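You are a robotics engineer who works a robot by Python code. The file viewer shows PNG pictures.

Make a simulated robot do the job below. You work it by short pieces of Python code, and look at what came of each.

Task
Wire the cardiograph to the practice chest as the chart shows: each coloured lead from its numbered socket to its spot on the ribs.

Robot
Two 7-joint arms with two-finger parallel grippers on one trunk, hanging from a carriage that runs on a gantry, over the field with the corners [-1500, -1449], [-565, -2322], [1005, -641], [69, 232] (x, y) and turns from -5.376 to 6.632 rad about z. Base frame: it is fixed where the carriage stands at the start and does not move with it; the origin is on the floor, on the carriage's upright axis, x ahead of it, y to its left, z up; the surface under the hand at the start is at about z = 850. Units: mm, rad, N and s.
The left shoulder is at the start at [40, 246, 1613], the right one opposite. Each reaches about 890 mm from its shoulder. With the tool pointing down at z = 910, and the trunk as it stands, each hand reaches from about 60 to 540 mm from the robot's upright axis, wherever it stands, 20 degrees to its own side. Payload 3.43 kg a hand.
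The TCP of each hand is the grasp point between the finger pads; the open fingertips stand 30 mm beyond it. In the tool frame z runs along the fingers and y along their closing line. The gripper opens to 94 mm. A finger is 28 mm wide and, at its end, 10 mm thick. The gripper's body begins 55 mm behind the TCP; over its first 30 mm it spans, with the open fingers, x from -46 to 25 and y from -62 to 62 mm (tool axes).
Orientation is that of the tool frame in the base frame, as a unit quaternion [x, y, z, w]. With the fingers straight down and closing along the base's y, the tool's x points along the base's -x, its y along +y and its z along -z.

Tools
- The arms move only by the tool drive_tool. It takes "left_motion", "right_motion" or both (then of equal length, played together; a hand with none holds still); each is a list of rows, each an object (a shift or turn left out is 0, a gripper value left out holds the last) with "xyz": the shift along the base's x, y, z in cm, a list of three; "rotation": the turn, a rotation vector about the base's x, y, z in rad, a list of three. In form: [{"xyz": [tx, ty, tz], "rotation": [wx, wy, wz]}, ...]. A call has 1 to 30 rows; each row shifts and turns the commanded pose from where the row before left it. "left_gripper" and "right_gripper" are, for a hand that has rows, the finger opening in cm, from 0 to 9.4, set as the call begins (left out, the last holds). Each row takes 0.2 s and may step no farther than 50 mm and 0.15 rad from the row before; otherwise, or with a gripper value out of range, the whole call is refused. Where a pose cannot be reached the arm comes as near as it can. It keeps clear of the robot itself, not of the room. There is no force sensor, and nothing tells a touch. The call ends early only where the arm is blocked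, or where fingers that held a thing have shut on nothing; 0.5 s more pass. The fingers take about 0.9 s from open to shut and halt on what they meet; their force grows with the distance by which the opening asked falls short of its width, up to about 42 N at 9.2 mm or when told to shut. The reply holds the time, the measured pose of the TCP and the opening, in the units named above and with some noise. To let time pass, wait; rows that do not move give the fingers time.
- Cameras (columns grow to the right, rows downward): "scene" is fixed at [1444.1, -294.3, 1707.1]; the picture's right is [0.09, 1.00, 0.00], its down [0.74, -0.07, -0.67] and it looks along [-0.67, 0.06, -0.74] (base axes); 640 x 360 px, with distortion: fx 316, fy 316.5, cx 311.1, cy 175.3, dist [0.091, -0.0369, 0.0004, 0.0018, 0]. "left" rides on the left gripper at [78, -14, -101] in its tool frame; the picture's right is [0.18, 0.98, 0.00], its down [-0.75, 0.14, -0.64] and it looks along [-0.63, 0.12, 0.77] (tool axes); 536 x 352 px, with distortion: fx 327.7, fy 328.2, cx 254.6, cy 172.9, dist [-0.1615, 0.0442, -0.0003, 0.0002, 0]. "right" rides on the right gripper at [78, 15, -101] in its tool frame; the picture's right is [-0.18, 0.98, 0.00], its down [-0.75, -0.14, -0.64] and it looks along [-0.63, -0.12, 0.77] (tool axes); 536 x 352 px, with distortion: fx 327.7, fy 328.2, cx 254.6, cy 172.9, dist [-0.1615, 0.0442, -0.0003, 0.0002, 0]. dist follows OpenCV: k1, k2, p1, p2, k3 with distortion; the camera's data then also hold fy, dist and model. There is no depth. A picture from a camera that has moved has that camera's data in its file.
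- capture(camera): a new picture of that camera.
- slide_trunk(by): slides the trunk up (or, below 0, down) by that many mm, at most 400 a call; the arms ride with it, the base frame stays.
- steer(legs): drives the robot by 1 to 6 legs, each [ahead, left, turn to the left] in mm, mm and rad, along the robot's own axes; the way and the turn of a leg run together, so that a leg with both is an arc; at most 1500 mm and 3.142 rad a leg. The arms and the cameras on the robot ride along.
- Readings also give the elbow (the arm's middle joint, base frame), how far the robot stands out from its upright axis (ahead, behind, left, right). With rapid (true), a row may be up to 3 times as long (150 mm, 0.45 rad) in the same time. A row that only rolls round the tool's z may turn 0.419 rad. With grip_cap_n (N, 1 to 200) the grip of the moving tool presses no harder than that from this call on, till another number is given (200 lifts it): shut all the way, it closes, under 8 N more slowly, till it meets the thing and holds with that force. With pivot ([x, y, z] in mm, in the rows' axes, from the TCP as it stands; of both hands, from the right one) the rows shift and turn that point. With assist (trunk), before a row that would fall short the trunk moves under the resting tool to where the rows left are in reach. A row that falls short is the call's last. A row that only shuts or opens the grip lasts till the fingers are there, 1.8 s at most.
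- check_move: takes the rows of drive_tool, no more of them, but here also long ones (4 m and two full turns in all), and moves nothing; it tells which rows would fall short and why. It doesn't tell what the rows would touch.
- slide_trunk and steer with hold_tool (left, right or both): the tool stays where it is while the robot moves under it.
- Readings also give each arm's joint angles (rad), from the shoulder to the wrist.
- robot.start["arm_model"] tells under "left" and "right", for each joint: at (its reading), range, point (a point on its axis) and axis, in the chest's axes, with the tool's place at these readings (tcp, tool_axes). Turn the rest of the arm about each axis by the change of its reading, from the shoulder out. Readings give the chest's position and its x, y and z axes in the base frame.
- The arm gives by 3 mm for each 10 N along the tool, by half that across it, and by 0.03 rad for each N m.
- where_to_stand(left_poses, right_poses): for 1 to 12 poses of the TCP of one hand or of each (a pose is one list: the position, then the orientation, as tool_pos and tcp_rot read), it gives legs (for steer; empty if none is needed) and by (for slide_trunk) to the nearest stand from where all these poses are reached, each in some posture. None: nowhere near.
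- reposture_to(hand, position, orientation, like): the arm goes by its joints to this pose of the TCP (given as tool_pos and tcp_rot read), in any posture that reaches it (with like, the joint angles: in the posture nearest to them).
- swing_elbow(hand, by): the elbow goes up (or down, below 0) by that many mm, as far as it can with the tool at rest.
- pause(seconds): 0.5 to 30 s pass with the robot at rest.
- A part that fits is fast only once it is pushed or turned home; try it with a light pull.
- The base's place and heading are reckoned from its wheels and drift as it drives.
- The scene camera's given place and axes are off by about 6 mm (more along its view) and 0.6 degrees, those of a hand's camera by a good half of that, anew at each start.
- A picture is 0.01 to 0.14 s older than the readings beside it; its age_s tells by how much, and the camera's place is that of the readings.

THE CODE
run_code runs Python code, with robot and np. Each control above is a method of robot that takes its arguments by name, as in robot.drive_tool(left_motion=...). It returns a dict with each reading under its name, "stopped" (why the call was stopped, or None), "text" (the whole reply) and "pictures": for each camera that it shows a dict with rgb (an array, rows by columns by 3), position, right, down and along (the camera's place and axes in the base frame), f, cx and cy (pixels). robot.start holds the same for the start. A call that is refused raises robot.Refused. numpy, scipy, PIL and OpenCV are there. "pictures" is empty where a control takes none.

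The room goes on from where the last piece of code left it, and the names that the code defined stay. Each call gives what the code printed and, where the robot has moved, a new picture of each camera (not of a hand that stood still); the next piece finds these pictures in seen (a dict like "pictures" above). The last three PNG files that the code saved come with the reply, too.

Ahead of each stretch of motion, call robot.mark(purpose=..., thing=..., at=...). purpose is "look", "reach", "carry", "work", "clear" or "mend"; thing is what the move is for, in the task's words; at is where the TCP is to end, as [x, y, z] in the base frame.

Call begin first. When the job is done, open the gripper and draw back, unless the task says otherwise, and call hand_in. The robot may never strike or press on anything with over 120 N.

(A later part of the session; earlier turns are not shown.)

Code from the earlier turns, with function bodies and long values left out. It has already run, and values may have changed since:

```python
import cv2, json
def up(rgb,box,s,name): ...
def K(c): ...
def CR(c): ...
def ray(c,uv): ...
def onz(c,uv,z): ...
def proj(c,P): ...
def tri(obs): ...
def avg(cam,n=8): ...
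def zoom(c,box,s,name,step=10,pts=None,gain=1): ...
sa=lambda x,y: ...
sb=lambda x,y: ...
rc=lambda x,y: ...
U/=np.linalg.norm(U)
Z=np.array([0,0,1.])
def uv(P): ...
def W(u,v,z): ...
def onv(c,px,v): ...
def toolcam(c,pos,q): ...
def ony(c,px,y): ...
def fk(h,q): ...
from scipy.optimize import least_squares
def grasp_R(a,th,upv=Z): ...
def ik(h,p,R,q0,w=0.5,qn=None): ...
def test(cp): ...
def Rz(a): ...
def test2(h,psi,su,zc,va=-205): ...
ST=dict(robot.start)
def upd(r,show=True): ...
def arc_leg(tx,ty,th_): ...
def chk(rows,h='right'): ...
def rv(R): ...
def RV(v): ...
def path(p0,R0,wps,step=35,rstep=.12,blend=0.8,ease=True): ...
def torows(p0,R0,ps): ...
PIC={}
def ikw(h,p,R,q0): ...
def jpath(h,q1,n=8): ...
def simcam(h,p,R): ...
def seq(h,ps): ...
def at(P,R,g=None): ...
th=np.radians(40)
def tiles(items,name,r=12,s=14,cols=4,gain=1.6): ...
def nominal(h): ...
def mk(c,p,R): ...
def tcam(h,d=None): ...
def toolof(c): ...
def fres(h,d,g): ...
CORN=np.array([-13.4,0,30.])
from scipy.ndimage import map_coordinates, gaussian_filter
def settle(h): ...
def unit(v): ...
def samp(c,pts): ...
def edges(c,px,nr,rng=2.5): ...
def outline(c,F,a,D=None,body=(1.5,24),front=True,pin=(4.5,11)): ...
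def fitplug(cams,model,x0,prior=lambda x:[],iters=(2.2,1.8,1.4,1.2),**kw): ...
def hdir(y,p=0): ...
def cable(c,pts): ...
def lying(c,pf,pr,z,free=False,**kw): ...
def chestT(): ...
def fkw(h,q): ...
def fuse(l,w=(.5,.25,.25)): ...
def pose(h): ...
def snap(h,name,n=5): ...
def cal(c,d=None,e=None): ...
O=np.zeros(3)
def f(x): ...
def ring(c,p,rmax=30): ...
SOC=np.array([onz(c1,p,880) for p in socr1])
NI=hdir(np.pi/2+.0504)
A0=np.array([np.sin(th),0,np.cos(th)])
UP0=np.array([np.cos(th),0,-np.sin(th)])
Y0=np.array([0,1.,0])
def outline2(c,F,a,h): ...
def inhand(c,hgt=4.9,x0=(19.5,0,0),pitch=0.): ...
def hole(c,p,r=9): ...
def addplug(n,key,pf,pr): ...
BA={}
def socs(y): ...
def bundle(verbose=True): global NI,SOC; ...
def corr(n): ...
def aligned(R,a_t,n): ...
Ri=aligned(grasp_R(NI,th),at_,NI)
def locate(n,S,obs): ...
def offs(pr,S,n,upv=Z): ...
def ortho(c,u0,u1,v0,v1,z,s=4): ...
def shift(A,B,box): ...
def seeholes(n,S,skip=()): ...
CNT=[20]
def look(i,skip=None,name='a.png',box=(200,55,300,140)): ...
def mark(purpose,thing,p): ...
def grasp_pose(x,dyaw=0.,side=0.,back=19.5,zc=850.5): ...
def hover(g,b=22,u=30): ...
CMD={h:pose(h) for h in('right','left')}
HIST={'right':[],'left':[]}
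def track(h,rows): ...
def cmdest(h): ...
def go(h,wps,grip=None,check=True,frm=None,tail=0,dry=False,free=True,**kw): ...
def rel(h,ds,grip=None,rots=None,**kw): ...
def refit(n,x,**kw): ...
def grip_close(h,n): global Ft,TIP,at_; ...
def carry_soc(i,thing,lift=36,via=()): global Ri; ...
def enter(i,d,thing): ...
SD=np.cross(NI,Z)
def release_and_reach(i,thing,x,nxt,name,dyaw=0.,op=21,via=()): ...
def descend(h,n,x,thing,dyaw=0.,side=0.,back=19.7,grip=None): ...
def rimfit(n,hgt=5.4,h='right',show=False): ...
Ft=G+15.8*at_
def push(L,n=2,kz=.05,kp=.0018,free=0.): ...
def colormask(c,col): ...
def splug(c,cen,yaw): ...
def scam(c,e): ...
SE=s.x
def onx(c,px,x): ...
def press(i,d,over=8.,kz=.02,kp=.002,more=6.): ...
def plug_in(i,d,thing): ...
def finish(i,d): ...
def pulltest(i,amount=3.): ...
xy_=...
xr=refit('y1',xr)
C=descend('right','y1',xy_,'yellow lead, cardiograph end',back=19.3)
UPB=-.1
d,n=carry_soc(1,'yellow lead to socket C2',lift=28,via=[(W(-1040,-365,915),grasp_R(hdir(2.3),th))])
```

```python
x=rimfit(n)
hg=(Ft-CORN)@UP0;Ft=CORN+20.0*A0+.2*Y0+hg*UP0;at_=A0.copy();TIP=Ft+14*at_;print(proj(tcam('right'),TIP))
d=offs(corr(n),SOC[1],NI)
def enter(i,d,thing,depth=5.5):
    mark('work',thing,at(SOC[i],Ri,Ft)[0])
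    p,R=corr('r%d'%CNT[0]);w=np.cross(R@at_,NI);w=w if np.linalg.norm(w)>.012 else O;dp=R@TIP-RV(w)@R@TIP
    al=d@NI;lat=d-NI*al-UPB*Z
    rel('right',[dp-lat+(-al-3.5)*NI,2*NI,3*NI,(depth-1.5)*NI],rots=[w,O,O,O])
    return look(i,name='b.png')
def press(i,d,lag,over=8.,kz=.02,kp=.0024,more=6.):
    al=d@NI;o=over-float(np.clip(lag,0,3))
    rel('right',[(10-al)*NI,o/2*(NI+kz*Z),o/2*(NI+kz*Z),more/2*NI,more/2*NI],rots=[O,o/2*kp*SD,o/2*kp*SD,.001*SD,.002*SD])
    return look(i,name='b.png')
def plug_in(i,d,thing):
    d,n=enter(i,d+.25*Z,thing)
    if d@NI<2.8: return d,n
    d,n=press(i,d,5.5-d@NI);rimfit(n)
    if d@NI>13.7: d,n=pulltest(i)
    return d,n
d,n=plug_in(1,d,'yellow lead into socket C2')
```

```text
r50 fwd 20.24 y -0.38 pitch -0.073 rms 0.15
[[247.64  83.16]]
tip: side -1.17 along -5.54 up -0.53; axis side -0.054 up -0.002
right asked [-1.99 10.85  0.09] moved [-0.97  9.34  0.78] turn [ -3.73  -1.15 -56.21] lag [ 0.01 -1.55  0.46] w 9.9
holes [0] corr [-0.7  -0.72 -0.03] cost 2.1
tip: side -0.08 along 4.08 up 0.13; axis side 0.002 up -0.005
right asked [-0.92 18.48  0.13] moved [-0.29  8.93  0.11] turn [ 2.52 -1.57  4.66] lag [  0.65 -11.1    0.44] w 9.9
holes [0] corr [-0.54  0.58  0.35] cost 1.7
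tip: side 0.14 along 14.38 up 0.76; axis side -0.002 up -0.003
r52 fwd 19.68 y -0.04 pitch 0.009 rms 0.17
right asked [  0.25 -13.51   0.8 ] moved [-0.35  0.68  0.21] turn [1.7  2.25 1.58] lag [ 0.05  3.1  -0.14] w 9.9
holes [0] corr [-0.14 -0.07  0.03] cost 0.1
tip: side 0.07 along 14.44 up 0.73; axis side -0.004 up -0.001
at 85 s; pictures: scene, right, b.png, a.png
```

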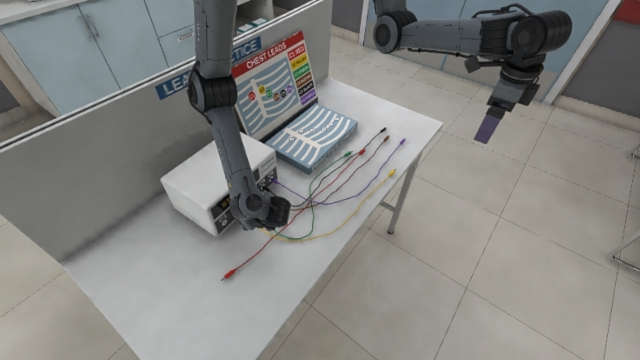

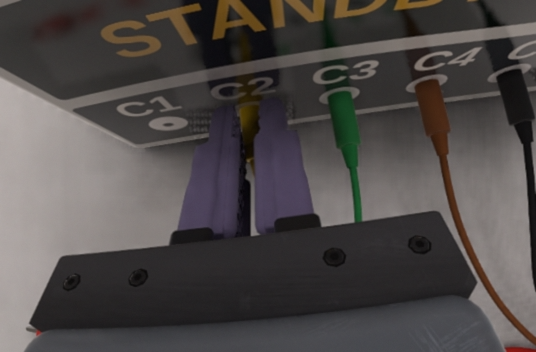

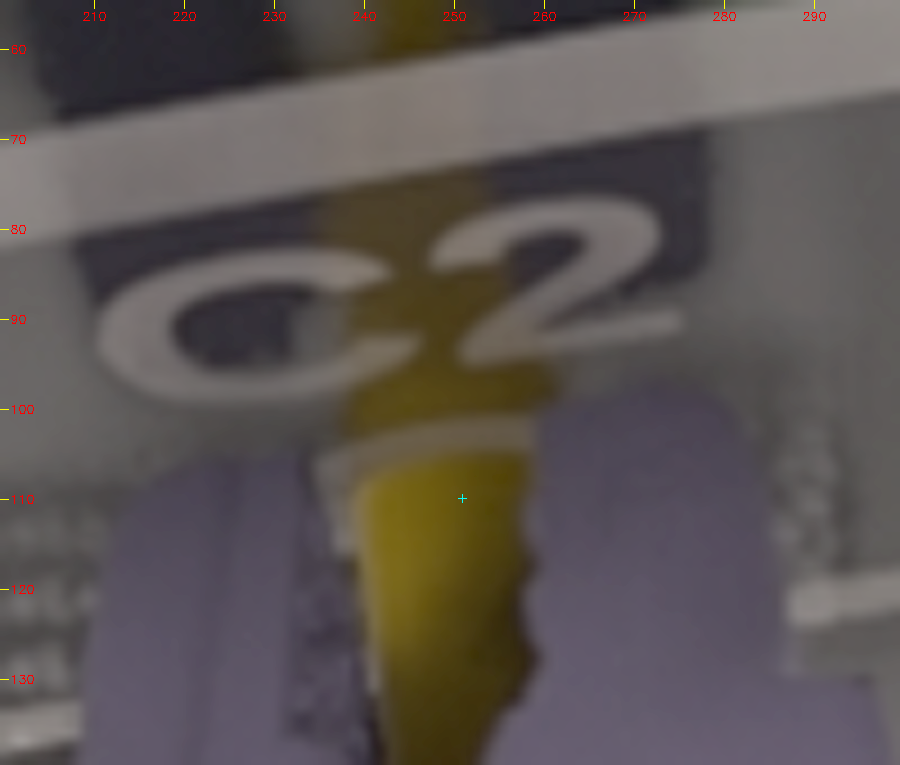

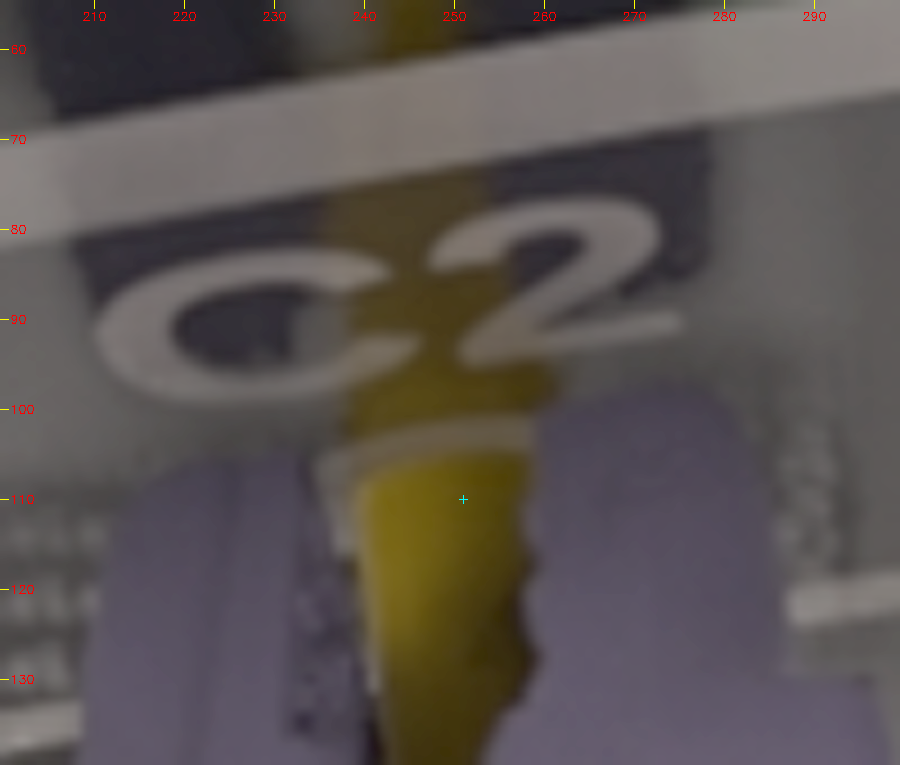

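```python
YC={'right':.2,'left':0.}
def inhand(c,hgt=5.6,x0=(19.5,0,0),pitch=0.,sy=.15):
    h=c['hand'];t=dict(tcam(h),rgb=c['rgb'])
    m=lambda x:(CORN+x[0]*A0+x[1]*Y0+hgt*UP0,unit(A0+x[2]*Y0+pitch*UP0))
    best=None
    for d in np.arange(-4,4.1,.5):
      for dy in(-.7,0,.7):
        p,n=outline2(t,*m([x0[0]+d,dy+YC[h],0]),h);g=np.linalg.norm(samp(t,p+n)-samp(t,p-n),axis=1);sc=np.minimum(g,60).sum()+2*np.minimum(g[-7:],60).sum()
        if best is None or sc>best[0]: best=(sc,[x0[0]+d,dy+YC[h],0])
    x=np.array(best[1])
    for rng in(2,1.6,1.3):
        p,n=outline2(t,*m(x),h);q,g=edges(t,p,n,rng);w=np.clip(g/40,0,1)
        s=least_squares(lambda x:np.r_[((outline2(t,*m(x),h)[0]-q)*n).sum(1)*w/.25,[x[2]/.006]*4,(x[1]-YC[h])/sy],x,loss='soft_l1');x=s.x
    F,a=m(x);print('in hand',x,'rms',round(float(np.sqrt(np.mean(s.fun**2))*.25),2),'tip px',proj(t,F+14*a)[0])
    return F,a
xr[2]=3.05
release_and_reach(1,'yellow lead in socket C2',xr,'red lead, cardiograph end','d1',op=23)
```

```text
13 every row is in reach
right asked [0. 0. 0.] moved [ 0.67 -3.   -0.02] turn [ 0.55 -0.69  1.34] lag [ 0.72  0.1  -0.16] w 23.3
holes [0] corr [-0.49 -0.79 -0.12] cost 1.9
tip: side 0.14 along 10.72 up 0.57; axis side -0.006 up -0.001
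right 13 rows; uvz [-1028.02  -343.88   910.83] err [-0.73  1.15  0.38] rot err [ 1.34  0.39 -2.84] w 23.3 q [0.108, 0.735, -1.333, 1.251, -0.721, -1.384, 0.468] elbow [-1027.  -304.  1347.] t 88.6
at 89 s; pictures: scene, right, b.png, a.png, c.png
```

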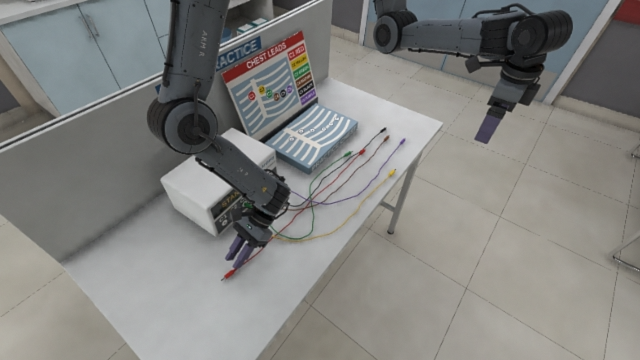

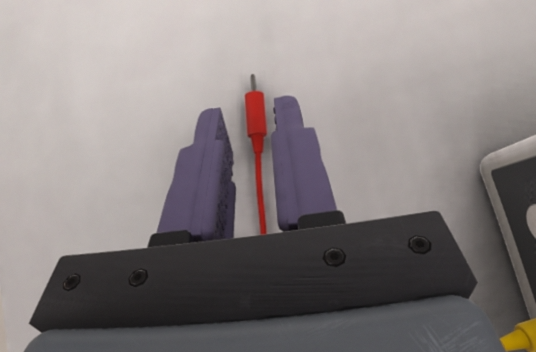

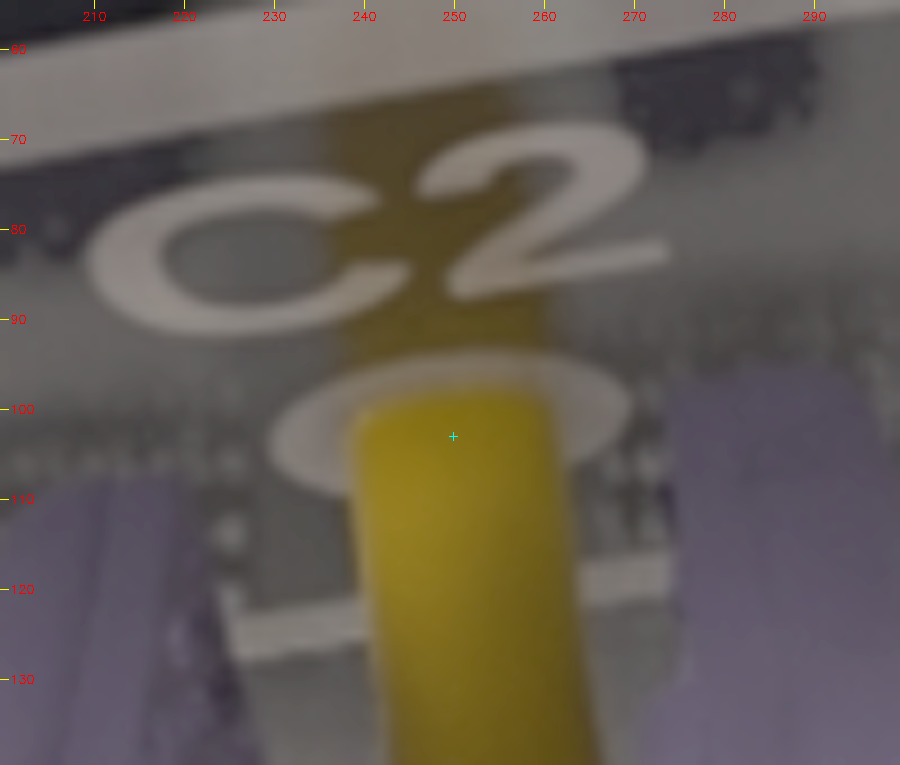

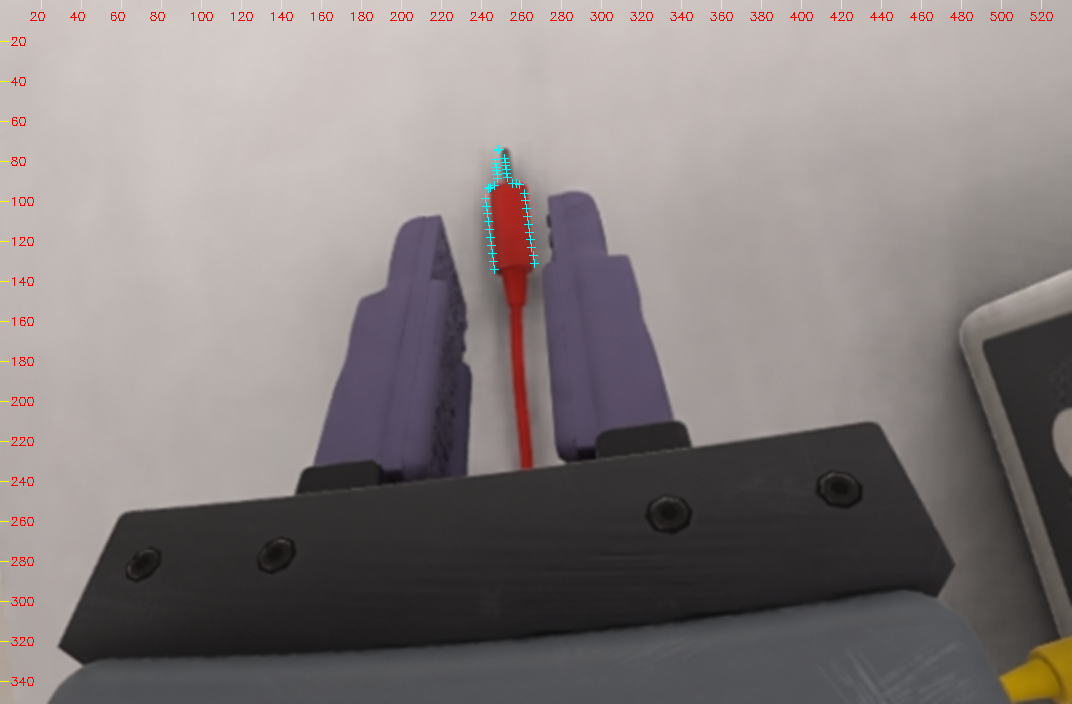

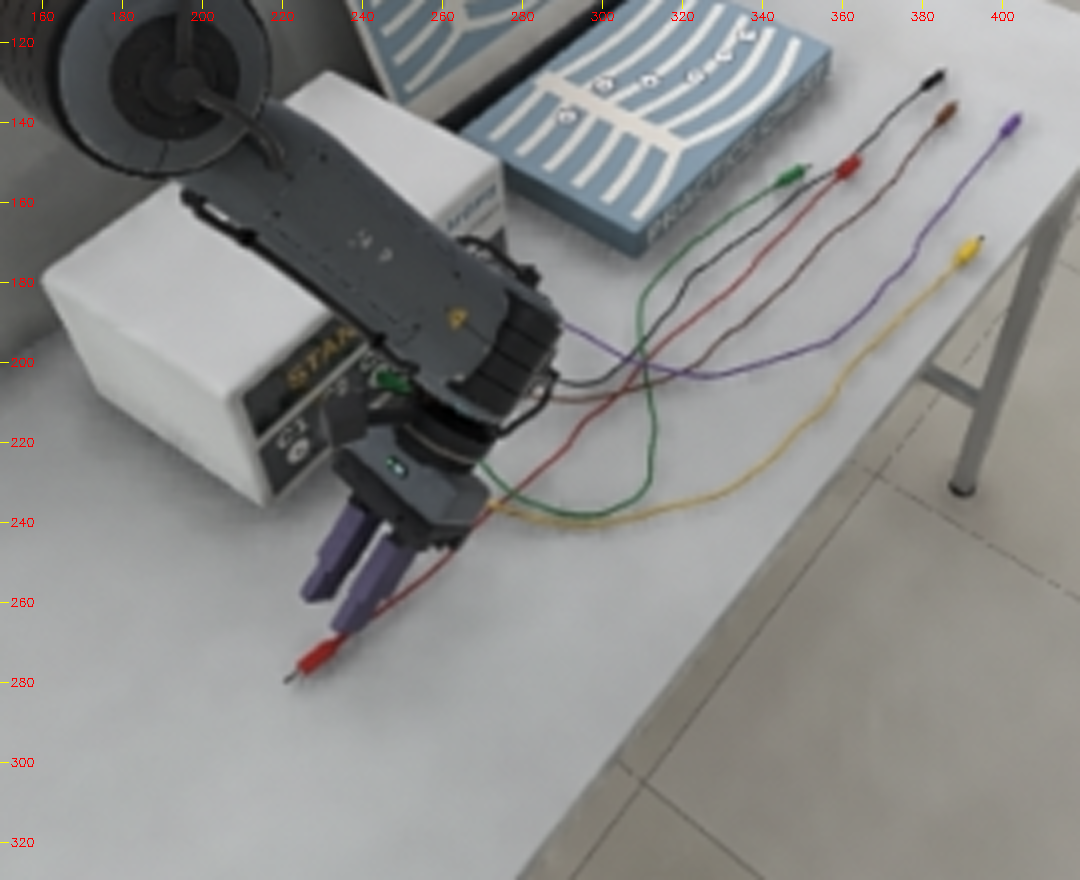

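```python
def patch(c,P,e1,e2,w,hh,s=3):
    a=np.arange(-w,w,1/s);b=np.arange(-hh,hh,1/s);g=np.stack(np.meshgrid(a,b),-1).reshape(-1,2)
    px=proj(c,P+g[:,:1]*e1+g[:,1:]*e2).reshape(len(b),len(a),2).astype(np.float32)
    return cv2.remap(c['rgb'].astype(np.float32).min(2),px[...,0],px[...,1],cv2.INTER_CUBIC),px
def trackpatch(cref,c,P,e1,e2,w,hh):
    A,_=patch(cref,P,e1,e2,w,hh);_,px=patch(c,P,e1,e2,w,hh);g=c['rgb'].astype(np.float32).min(2)
    A=A-gaussian_filter(A,10);A/=np.linalg.norm(A)
    def sc(dx,dy):
        B=cv2.remap(g,px[...,0]+np.float32(dx),px[...,1]+np.float32(dy),cv2.INTER_CUBIC);B=B-cv2.GaussianBlur(B,(0,0),10);return float((A*B).sum()/np.linalg.norm(B))
    b=(0,0)
    for st,k in((1,5),(.3,3),(.1,2)):
        b=max(((b[0]+i*st,b[1]+j*st) for i in range(-k,k+1) for j in range(-k,k+1)),key=lambda t:sc(*t))
    return proj(c,P)[0]+b,sc(*b)
REF={}
def look(i,skip=None,name='a.png',box=(200,55,300,140)):
    CNT[0]+=1;n='r%d'%CNT[0];c=snap('right',n);ob=seeholes(n,SOC,range(i,6) if skip is None else skip);S=list(SOC)
    if not ob and 'c' in REF:
        for j in(0,1,2):
            P=SOC[j]+22*Z+1.*NI;q,s_=trackpatch(REF['c'],cal(c),P,SD,Z,17,9)
            if s_>.6: S.append(P);ob.append((n,len(S)-1,q))
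    d=offs(locate(n,S,ob) if ob else corr(n),SOC[i],NI)
    if name: zoom(c,box,9,name,10,pts=proj(cal(c,None,BA['E'].get(n)),SOC),gain=1.6)
    return d,n
C=descend('right','d1',xr,'red lead, cardiograph end',back=19.0)
assert C[2]<852
grip_close('right','d2');rimfit('d2')
d,n=carry_soc(0,'red lead to socket C1',lift=30)
REF['c']=cal(n,None,BA['E'][n])
```

```text
plug [-1082.9   -338.65     3.  ] rms 0.25
right 5 rows; uvz [-1048.81  -343.72   880.32] err [ 1.08 -0.26 -0.03] rot err [-6.76 -2.96  1.06] w 23.3 q [0.148, 0.679, -1.403, 1.07, -0.616, -1.25, 0.424] elbow [-1015.  -314.  1335.] t 89.8
corner [-1062.94  -341.87   850.72]
right asked [0. 0. 0.] moved [-0.01 -0.1  -0.01] turn [-0.06 -0.06  0.05] lag [0.74 0.14 0.13] w 10.0
corner z 850.71
in hand [19.65  0.1  -0.01] rms 0.19 tip px [247.33  83.85]
d2 fwd 19.58 y 0.33 pitch 0.039 rms 0.10
right 16 rows; uvz [-973.11 -276.33  914.23] err [-1.16 -0.27  0.86] rot err [-4.39  0.23  1.05] w 10.1 q [-0.202, 0.218, 0.379, 0.918, -1.222, -1.658, 0.778] elbow [-909. -227. 1287.] t 94.3
holes [0] corr [-0.02 -0.5  -0.24] cost 0.8
tip: side -1.28 along -5.83 up 0.29; axis side -0.001 up -0.005
at 94 s; pictures: scene, right, b.png, a.png
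```

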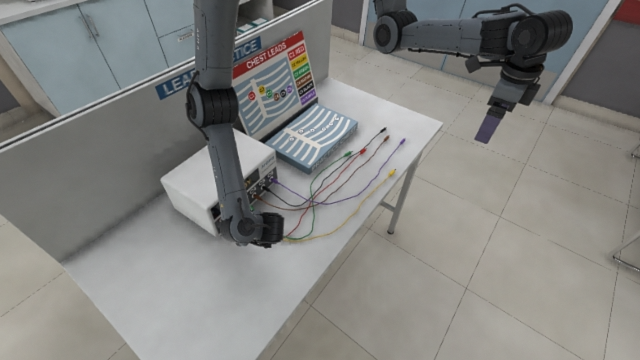

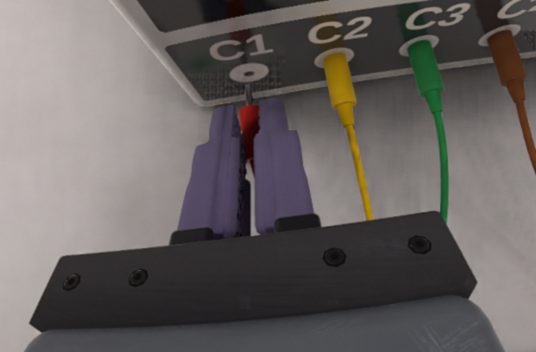

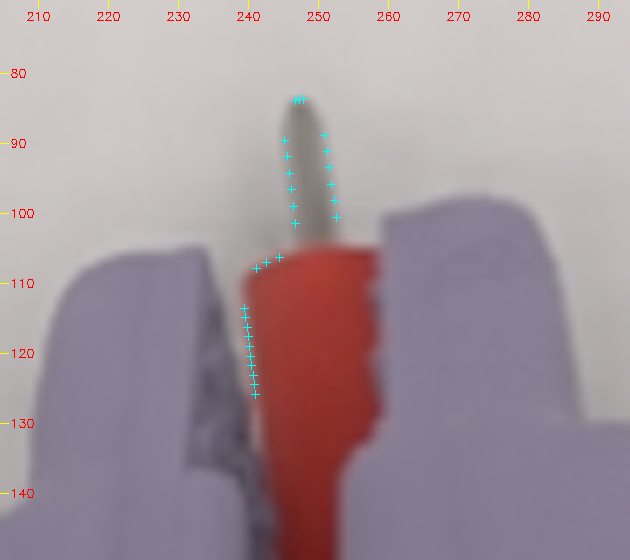

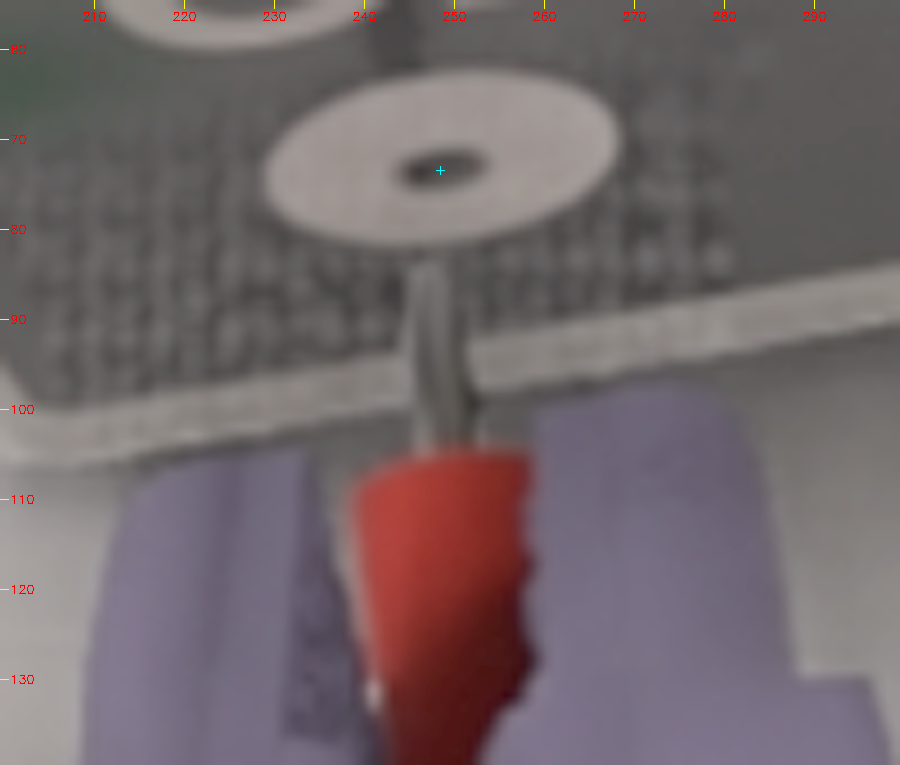

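```python
UPB=.1
d,n=plug_in(0,d-.15*SD,'red lead into socket C1')
```

```text
right asked [ 0.87 11.38 -0.44] moved [ 1.75  8.59 -1.03] turn [-3.86  2.72 -0.96] lag [-0.15 -3.04  0.18] w 10.1
holes [6, 7, 8] corr [-0.33 -1.58  0.52] cost 7.0
tip: side 0.48 along 1.52 up -0.12; axis side -0.001 up -0.008
at 95 s; pictures: scene, right, b.png
```

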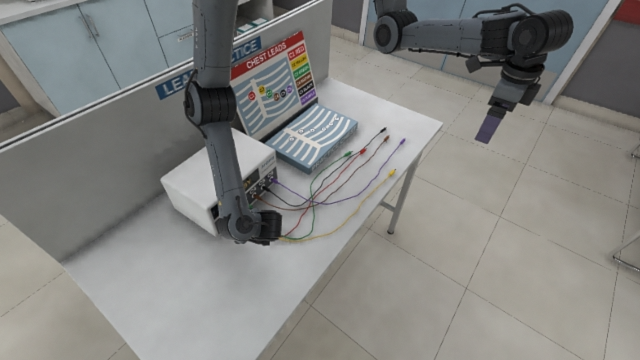

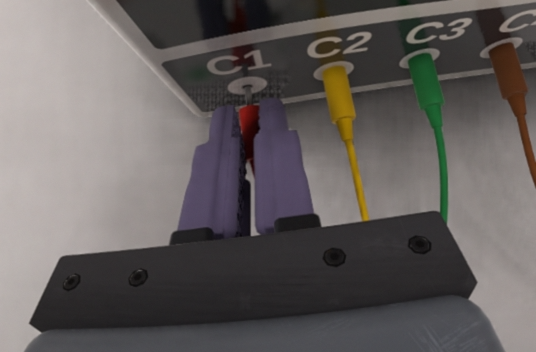

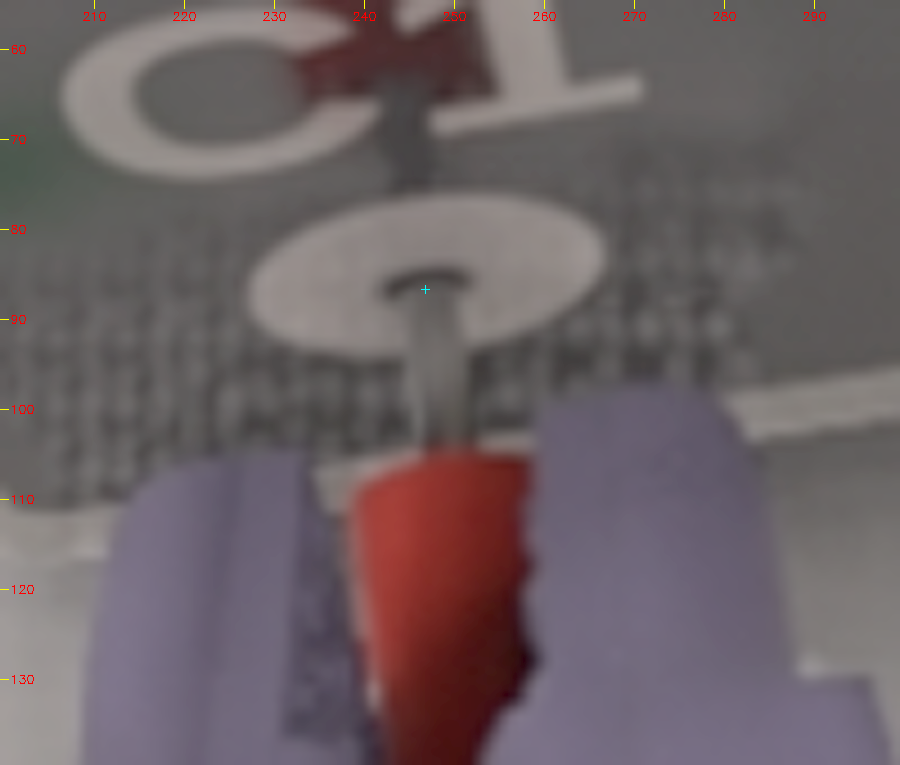

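```python
rel('right',[1.0*Z-.7*SD,2*NI]);d,n=look(0,name='c.png')
if d@NI>3.2:
    d,n=press(0,d,7.5-d@NI);rimfit(n)
    if d@NI>13.6: d,n=pulltest(0)
```

```text
right asked [-0.8   1.96  1.  ] moved [-0.42  3.1   0.92] turn [ 2.12 -3.91 -2.73] lag [ 0.23 -1.9   0.1 ] w 9.9
holes [6, 7, 8] corr [-0.46 -1.43  0.09] cost 5.2
tip: side 0.31 along 4.84 up 0.45; axis side 0.002 up -0.006
right asked [-0.82 16.48  0.11] moved [-1.45  9.89  0.07] turn [ 0.95  1.24 -1.8 ] lag [-0.4  -8.49  0.07] w 9.9
holes [6, 7, 8] corr [ 0.5  -1.91  0.29] cost 8.2
tip: side 0.34 along 14.29 up 0.78; axis side 0.003 up -0.005
r58 fwd 19.70 y -0.16 pitch -0.036 rms 0.22
right asked [  0.24 -13.39   0.36] moved [ 0.08 -2.37 -0.39] turn [ 8.38 -1.43  0.17] lag [-0.57  2.54 -0.69] w 9.9
holes [6, 7, 8] corr [0.32 0.09 0.39] cost 1.2
tip: side 0.27 along 14.13 up 0.88; axis side 0.003 up 0.003
at 98 s; pictures: scene, right, c.png, b.png, a.png
```

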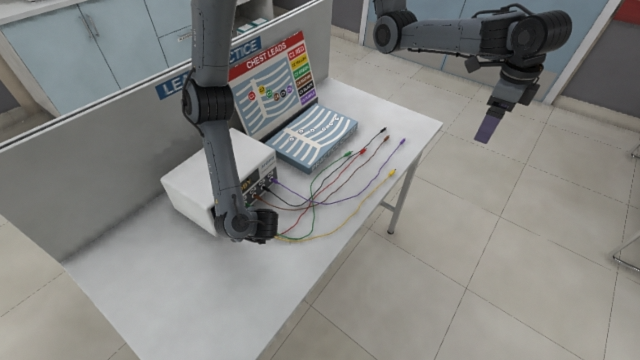

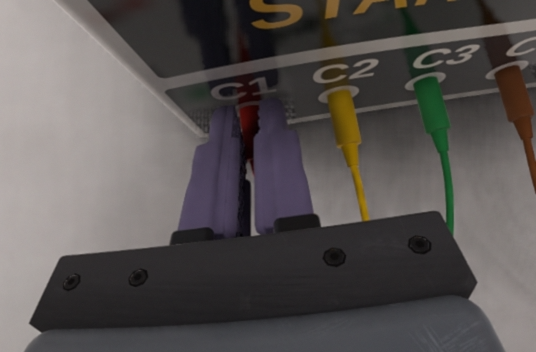

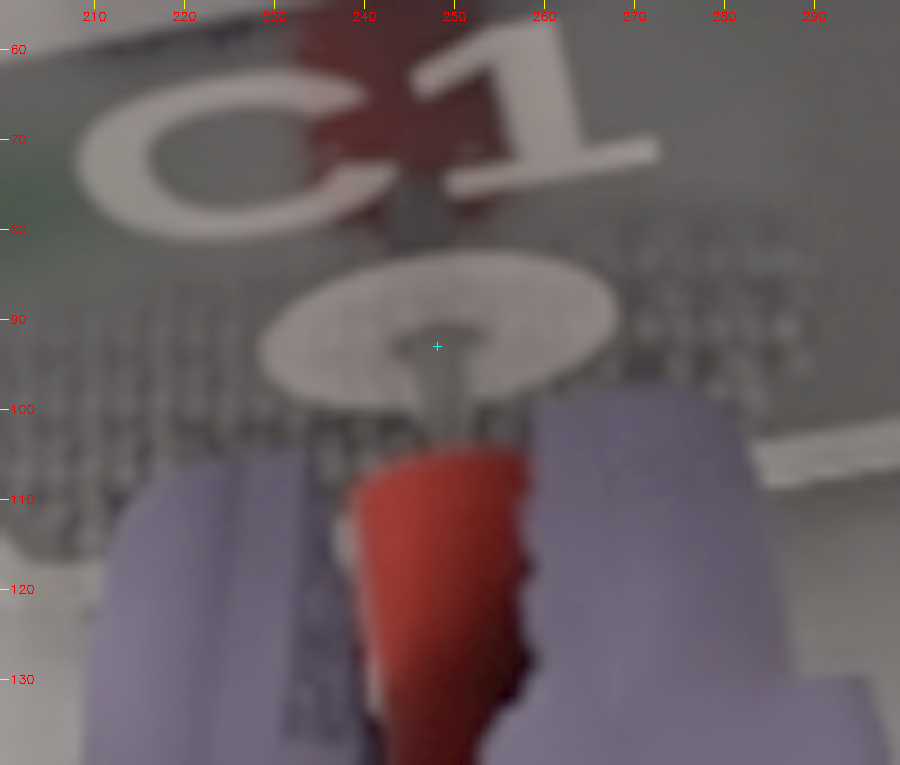

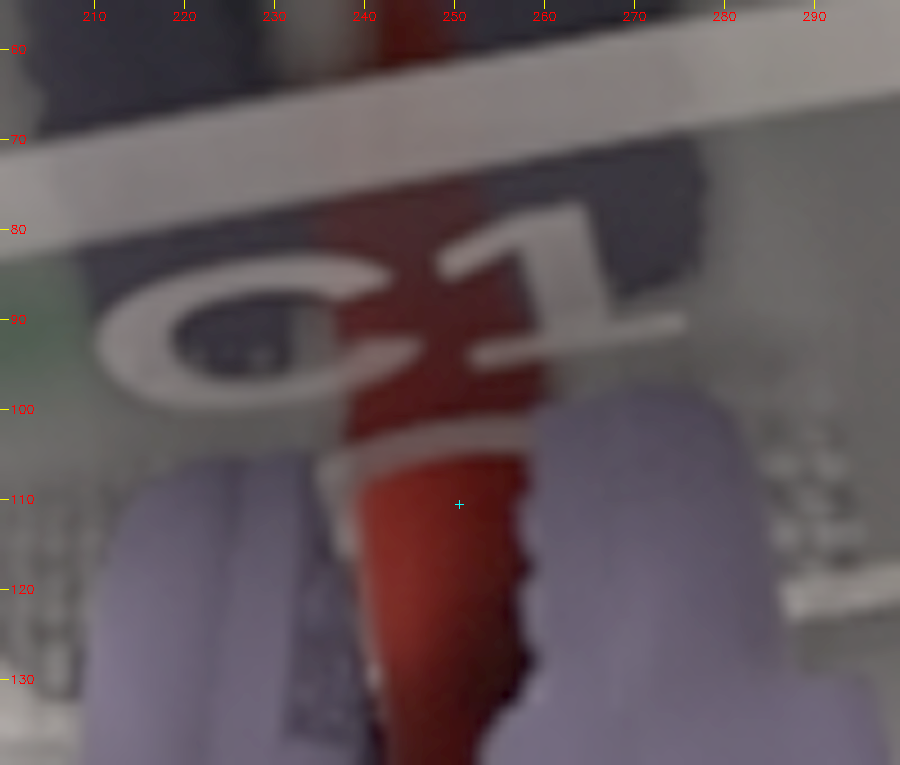

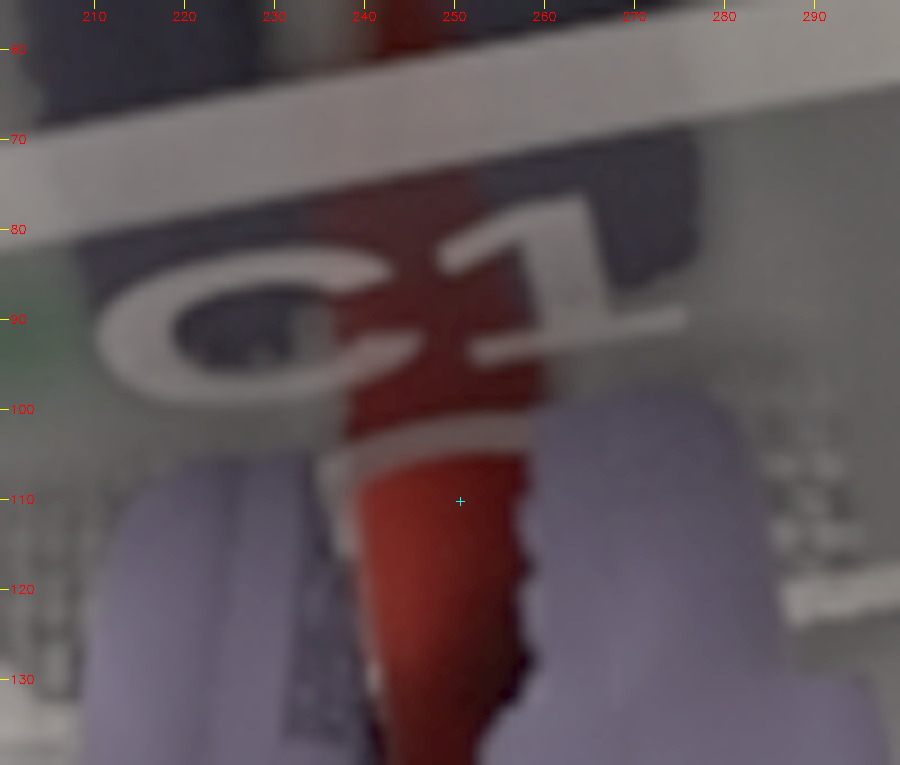

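```python
items=[]
for i in range(5):
    best=None
    for k,c in PIC.items():
        if k in BA['E'] and k[0]=='r' and k[1:].isdigit() and int(k[1:])>20:
            dd=np.linalg.norm(c['tp']-(SOC[i]-54*NI+24*Z))
            if best is None or dd<best[0]: best=(dd,k)
    cc=cal(best[1],None,BA['E'][best[1]]);print(i,best)
    items.append((cc,proj(cc,SOC[i+1])[0]))
    for j in(i+1,i+2):
        if j>5: continue
        # profile from the ring's top edge down over the plug's rim
        ts=np.arange(-2,16,.05);v=np.mean([samp(cc,proj(cc,[SOC[j]+t*Z+s_*SD for t in ts])).min(1) for s_ in(-1,0,1)],0);g=np.gradient(gaussian_filter(v,6))
        m=(ts>1)&(ts<8.5);print('  socket',j+1,'rim at',round(ts[m][g[m].argmax()],2),'ring top',round(ts[ts>8.5][g[ts>8.5].argmin()],2))
tiles(items,'a.png',r=24,s=9,cols=3,gain=1.7)
```

```text
0 (np.float64(1.998795383919457), 'r55')
  socket 2 rim at 6.45 ring top 11.25
  socket 3 rim at 6.75 ring top 11.25
1 (np.float64(1.5464650090138485), 'r50')
  socket 3 rim at 6.35 ring top 10.95
  socket 4 rim at 6.25 ring top 10.9
2 (np.float64(1.6543733845453232), 'r43')
  socket 4 rim at 6.3 ring top 10.9
  socket 5 rim at 5.75 ring top 10.75
3 (np.float64(0.615103795837974), 'r33')
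  socket 5 rim at 5.5 ring top 10.9
  socket 6 rim at 5.9 ring top 10.75
4 (np.float64(2.8363029261125003), 'r24')
  socket 6 rim at 5.85 ring top 10.85
at 98 s; pictures: a.png
```

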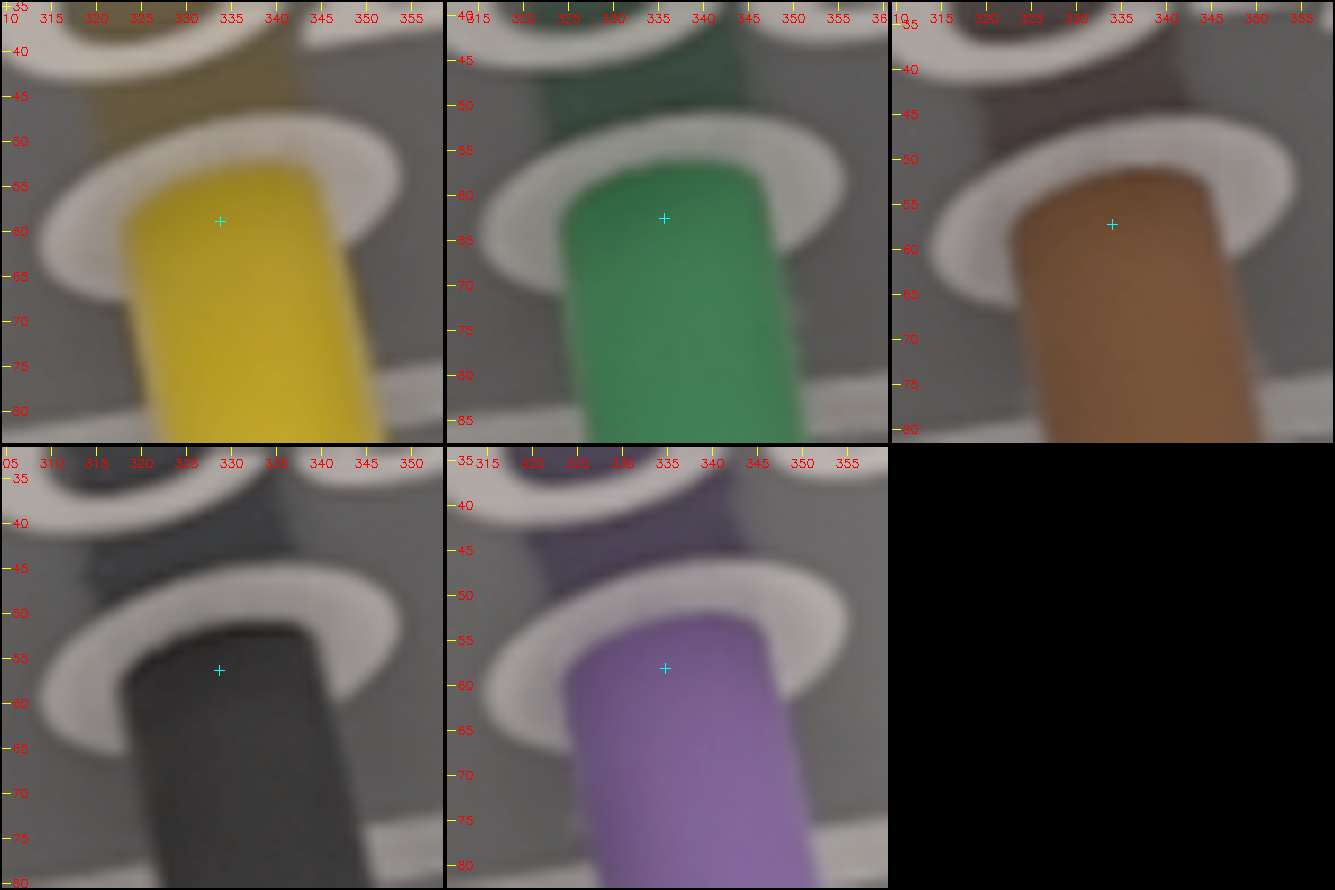

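```python
p,R=pose('right');park=(W(-1030,-390,1070),grasp_R(hdir(2.0),np.radians(68)))
wps=[(p-12*NI+18*Z,RV(-.03*SD)@R,14),park]
assert go('right',wps,dry=True)
mark('clear','red lead in socket C1',park[0])
rel('right',[O],grip=30);look(0,name='b.png')
go('right',wps,step=42)
tgt=W(-790,-207,0)
mark('reach','red lead, chest end',np.array(ST['left_tool_pos'])+W(-211,9,0))
r=upd(robot.steer(legs=[arc_leg(tgt[0],tgt[1],.80)]))
print(uv(ST['chest position']),uv(ST['left_tool_pos']),uv(ST['right_tool_pos']))
for h in CMD: CMD[h]=pose(h);HIST[h].clear()
S3=scam(avg('scene',8),SE);zoom(S3,(190,100,420,270),6,'a.png',20)
```

```text
8 every row is in reach
right asked [0. 0. 0.] moved [-0.31 -3.43  0.55] turn [-11.51   1.63   0.51] lag [-0.88 -0.89 -0.14] w 29.5
holes [6, 7, 8] corr [-0.41 -0.21  0.13] cost 0.8
tip: side -1.03 along 10.18 up 0.62; axis side 0.003 up -0.008
right 8 rows; uvz [-1030.95  -390.51  1070.25] err [-0.95 -0.51  0.25] rot err [ 1.92  1.03 -1.36] w 29.5 q [-0.471, 0.017, 0.545, 1.925, -0.278, -1.768, -0.644] elbow [-851. -134. 1298.] t 101.9
time_s: 103.8
left_tool_pos: [1045.9, 9.4, 1249.9]
left_tcp_rot: [-0.387, 0.922, -0.001, 0.0]
left_width: 93.9
left_joint angles: [0.401, -0.223, -0.267, 1.539, -0.227, -1.995, 0.543]
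left_elbow: [737.6, -138.1, 1322.9]
right_tool_pos: [1156.5, -593.9, 1069.9]
right_tcp_rot: [-0.553, 0.81, -0.109, -0.158]
right_width: 29.5
right_joint angles: [-0.473, 0.019, 0.543, 1.925, -0.276, -1.768, -0.641]
right_elbow: [842.6, -643.5, 1296.5]
trunk travel left (down, up): [-766.0, 15.0]
robot x, y, heading: [715.9, -396.6, 0.797]
stands out: [569.0, 166.0, 315.0, 501.0]
chest position: [717.1, -391.5, 1612.0]
chest axes: [[0.6992, 0.7149, 0.0], [-0.7149, 0.6992, -0.0001], [0.0, 0.0001, 1.0]]
[-791.44 -202.81 1612.  ] [-758.44 -720.25 1249.9 ] [-1250.82  -354.5   1069.9 ]
at 104 s; pictures: scene, right, left, b.png, a.png
```

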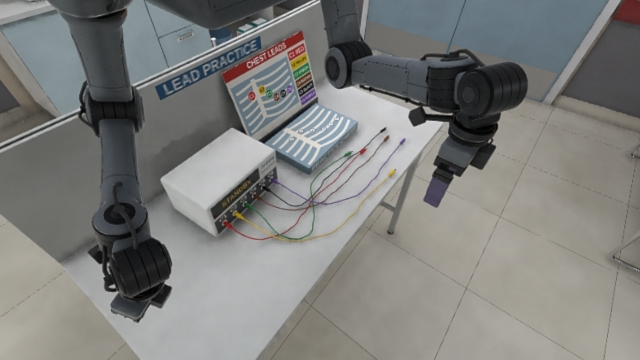

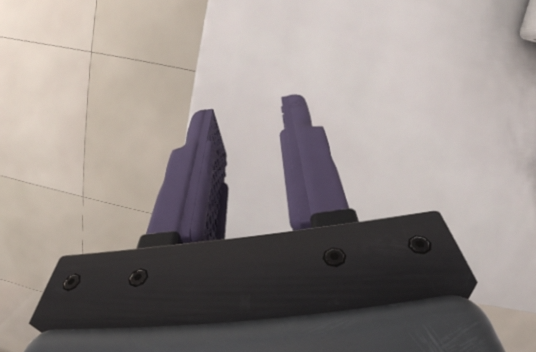

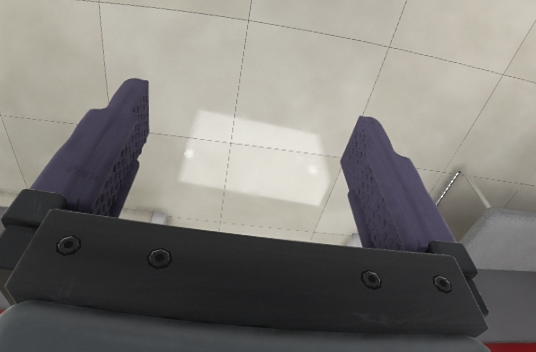

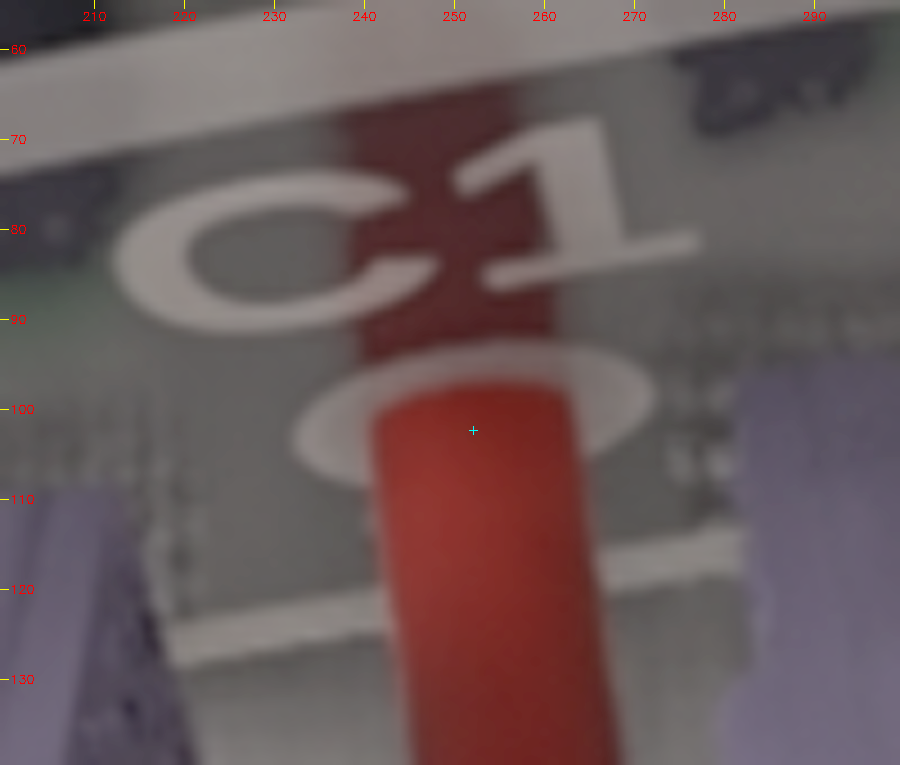

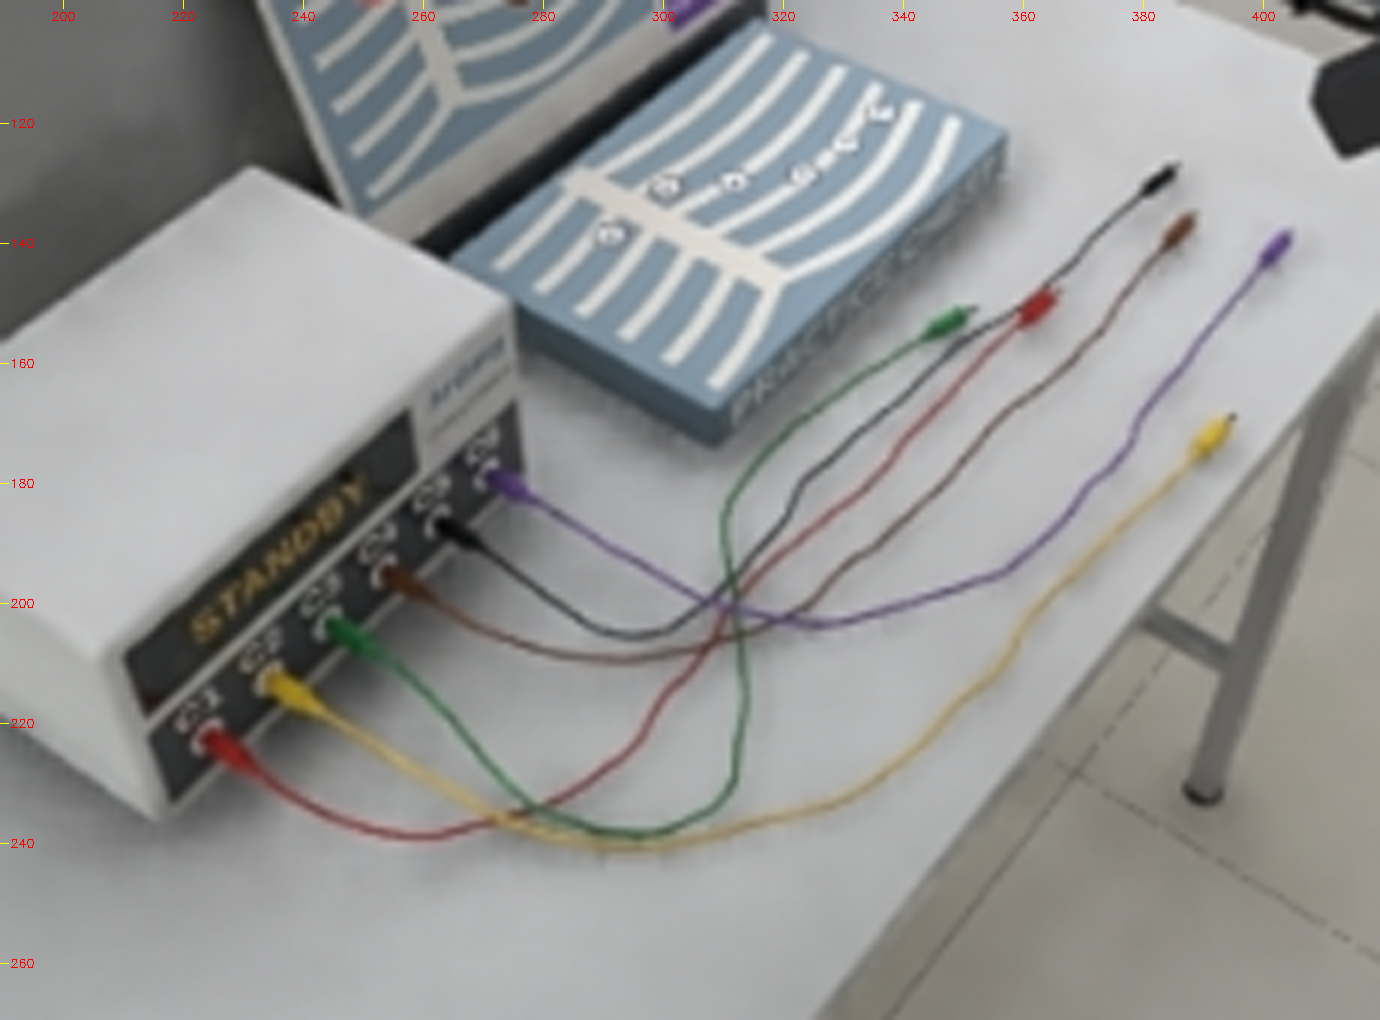

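```python
s6=lambda x,y:(190+x/6-.5,100+y/6-.5)
FAR={k:splug(S3,s6(*p),yw) for k,p,yw in[('g',(947,322),-.15),('r',(1040,305),.1),('k',(1160,179),0),('b',(1178,230),.25),('p',(1277,247),.15),('y',(1215,435),0)]}
print(FAR)
CHS0=np.array([onz(S3,sa(*p),890) for p in[(551,715),(606,665),(674,660),(744,655),(786,624),(820,592)]]);print(uv(CHS0))
Rp=grasp_R(U,th);Rc=grasp_R(-Z,th,U)
view=(W(-480,-335,1040),grasp_R(U,np.radians(56)))
print(seq('left',[view]))
p,R=pose('left');m1=(W(-650,-560,1160),RV(.15*-U)@Rz(-.2)@R)
print(seq('left',[m1,view]))
for k,i in zip('rygbkp',range(6)):
    x=FAR[k];g=grasp_pose(x)
    print(k,seq('left',[m1,view,hover(g),g,(g[0]+60*Z,g[1]),at(CHS0[i]+80*Z,Rc),at(CHS0[i]+15*Z,Rc),at(CHS0[i]+60*Z+40*U,Rc)]))
```

```text
{'g': array([-440.11, -333.77,   -0.11]), 'r': array([-399.7 , -364.97,    0.39]), 'k': array([-236.66, -364.76,    0.12]), 'b': array([-277.93, -402.2 ,    0.27]), 'p': array([-247.8 , -461.74,    0.18]), 'y': array([-422.45, -514.14,    0.03])}
[[-551.31 -132.02  890.  ]
 [-489.89 -127.79  890.  ]
 [-457.23 -159.97  890.  ]
 [-423.58 -193.44  890.  ]
 [-379.09 -196.08  890.  ]
 [-335.67 -193.84  890.  ]]
left hand would fall short: row 1 (row 1: the arm would meet the robot's body; short by 504.0 mm and 1.588 rad; another posture of the arm reaches the last pose; with assist the robot looks for a place from which the rows are in reach)
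every row is in reach
r every row is in reach
y every row is in reach
g every row is in reach
b every row is in reach
k every row is in reach
p every row is in reach
at 104 s; pictures: scene
```

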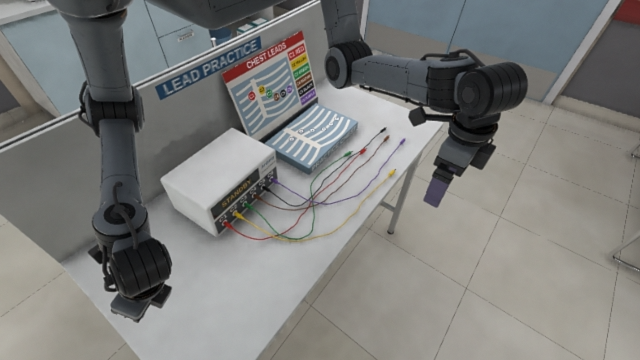

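```python
mark('reach','red lead, chest end',view[0])
go('left',[m1,view],grip=28,step=44,rstep=.135)
c=snap('left','l1');zoom(c,(0,0,536,352),3,'a.png',20,pts=proj(cal(c),CHS0))
```

```text
left 17 rows; uvz [-479.56 -335.04 1040.42] err [ 0.44 -0.04  0.42] rot err [-2.65 -0.78 -6.76] w 27.9 q [-0.365, 0.789, -0.749, 1.998, -0.679, -1.702, 0.089] elbow [-320. -185. 1367.] t 108.0
at 108 s; pictures: scene, left, a.png
```

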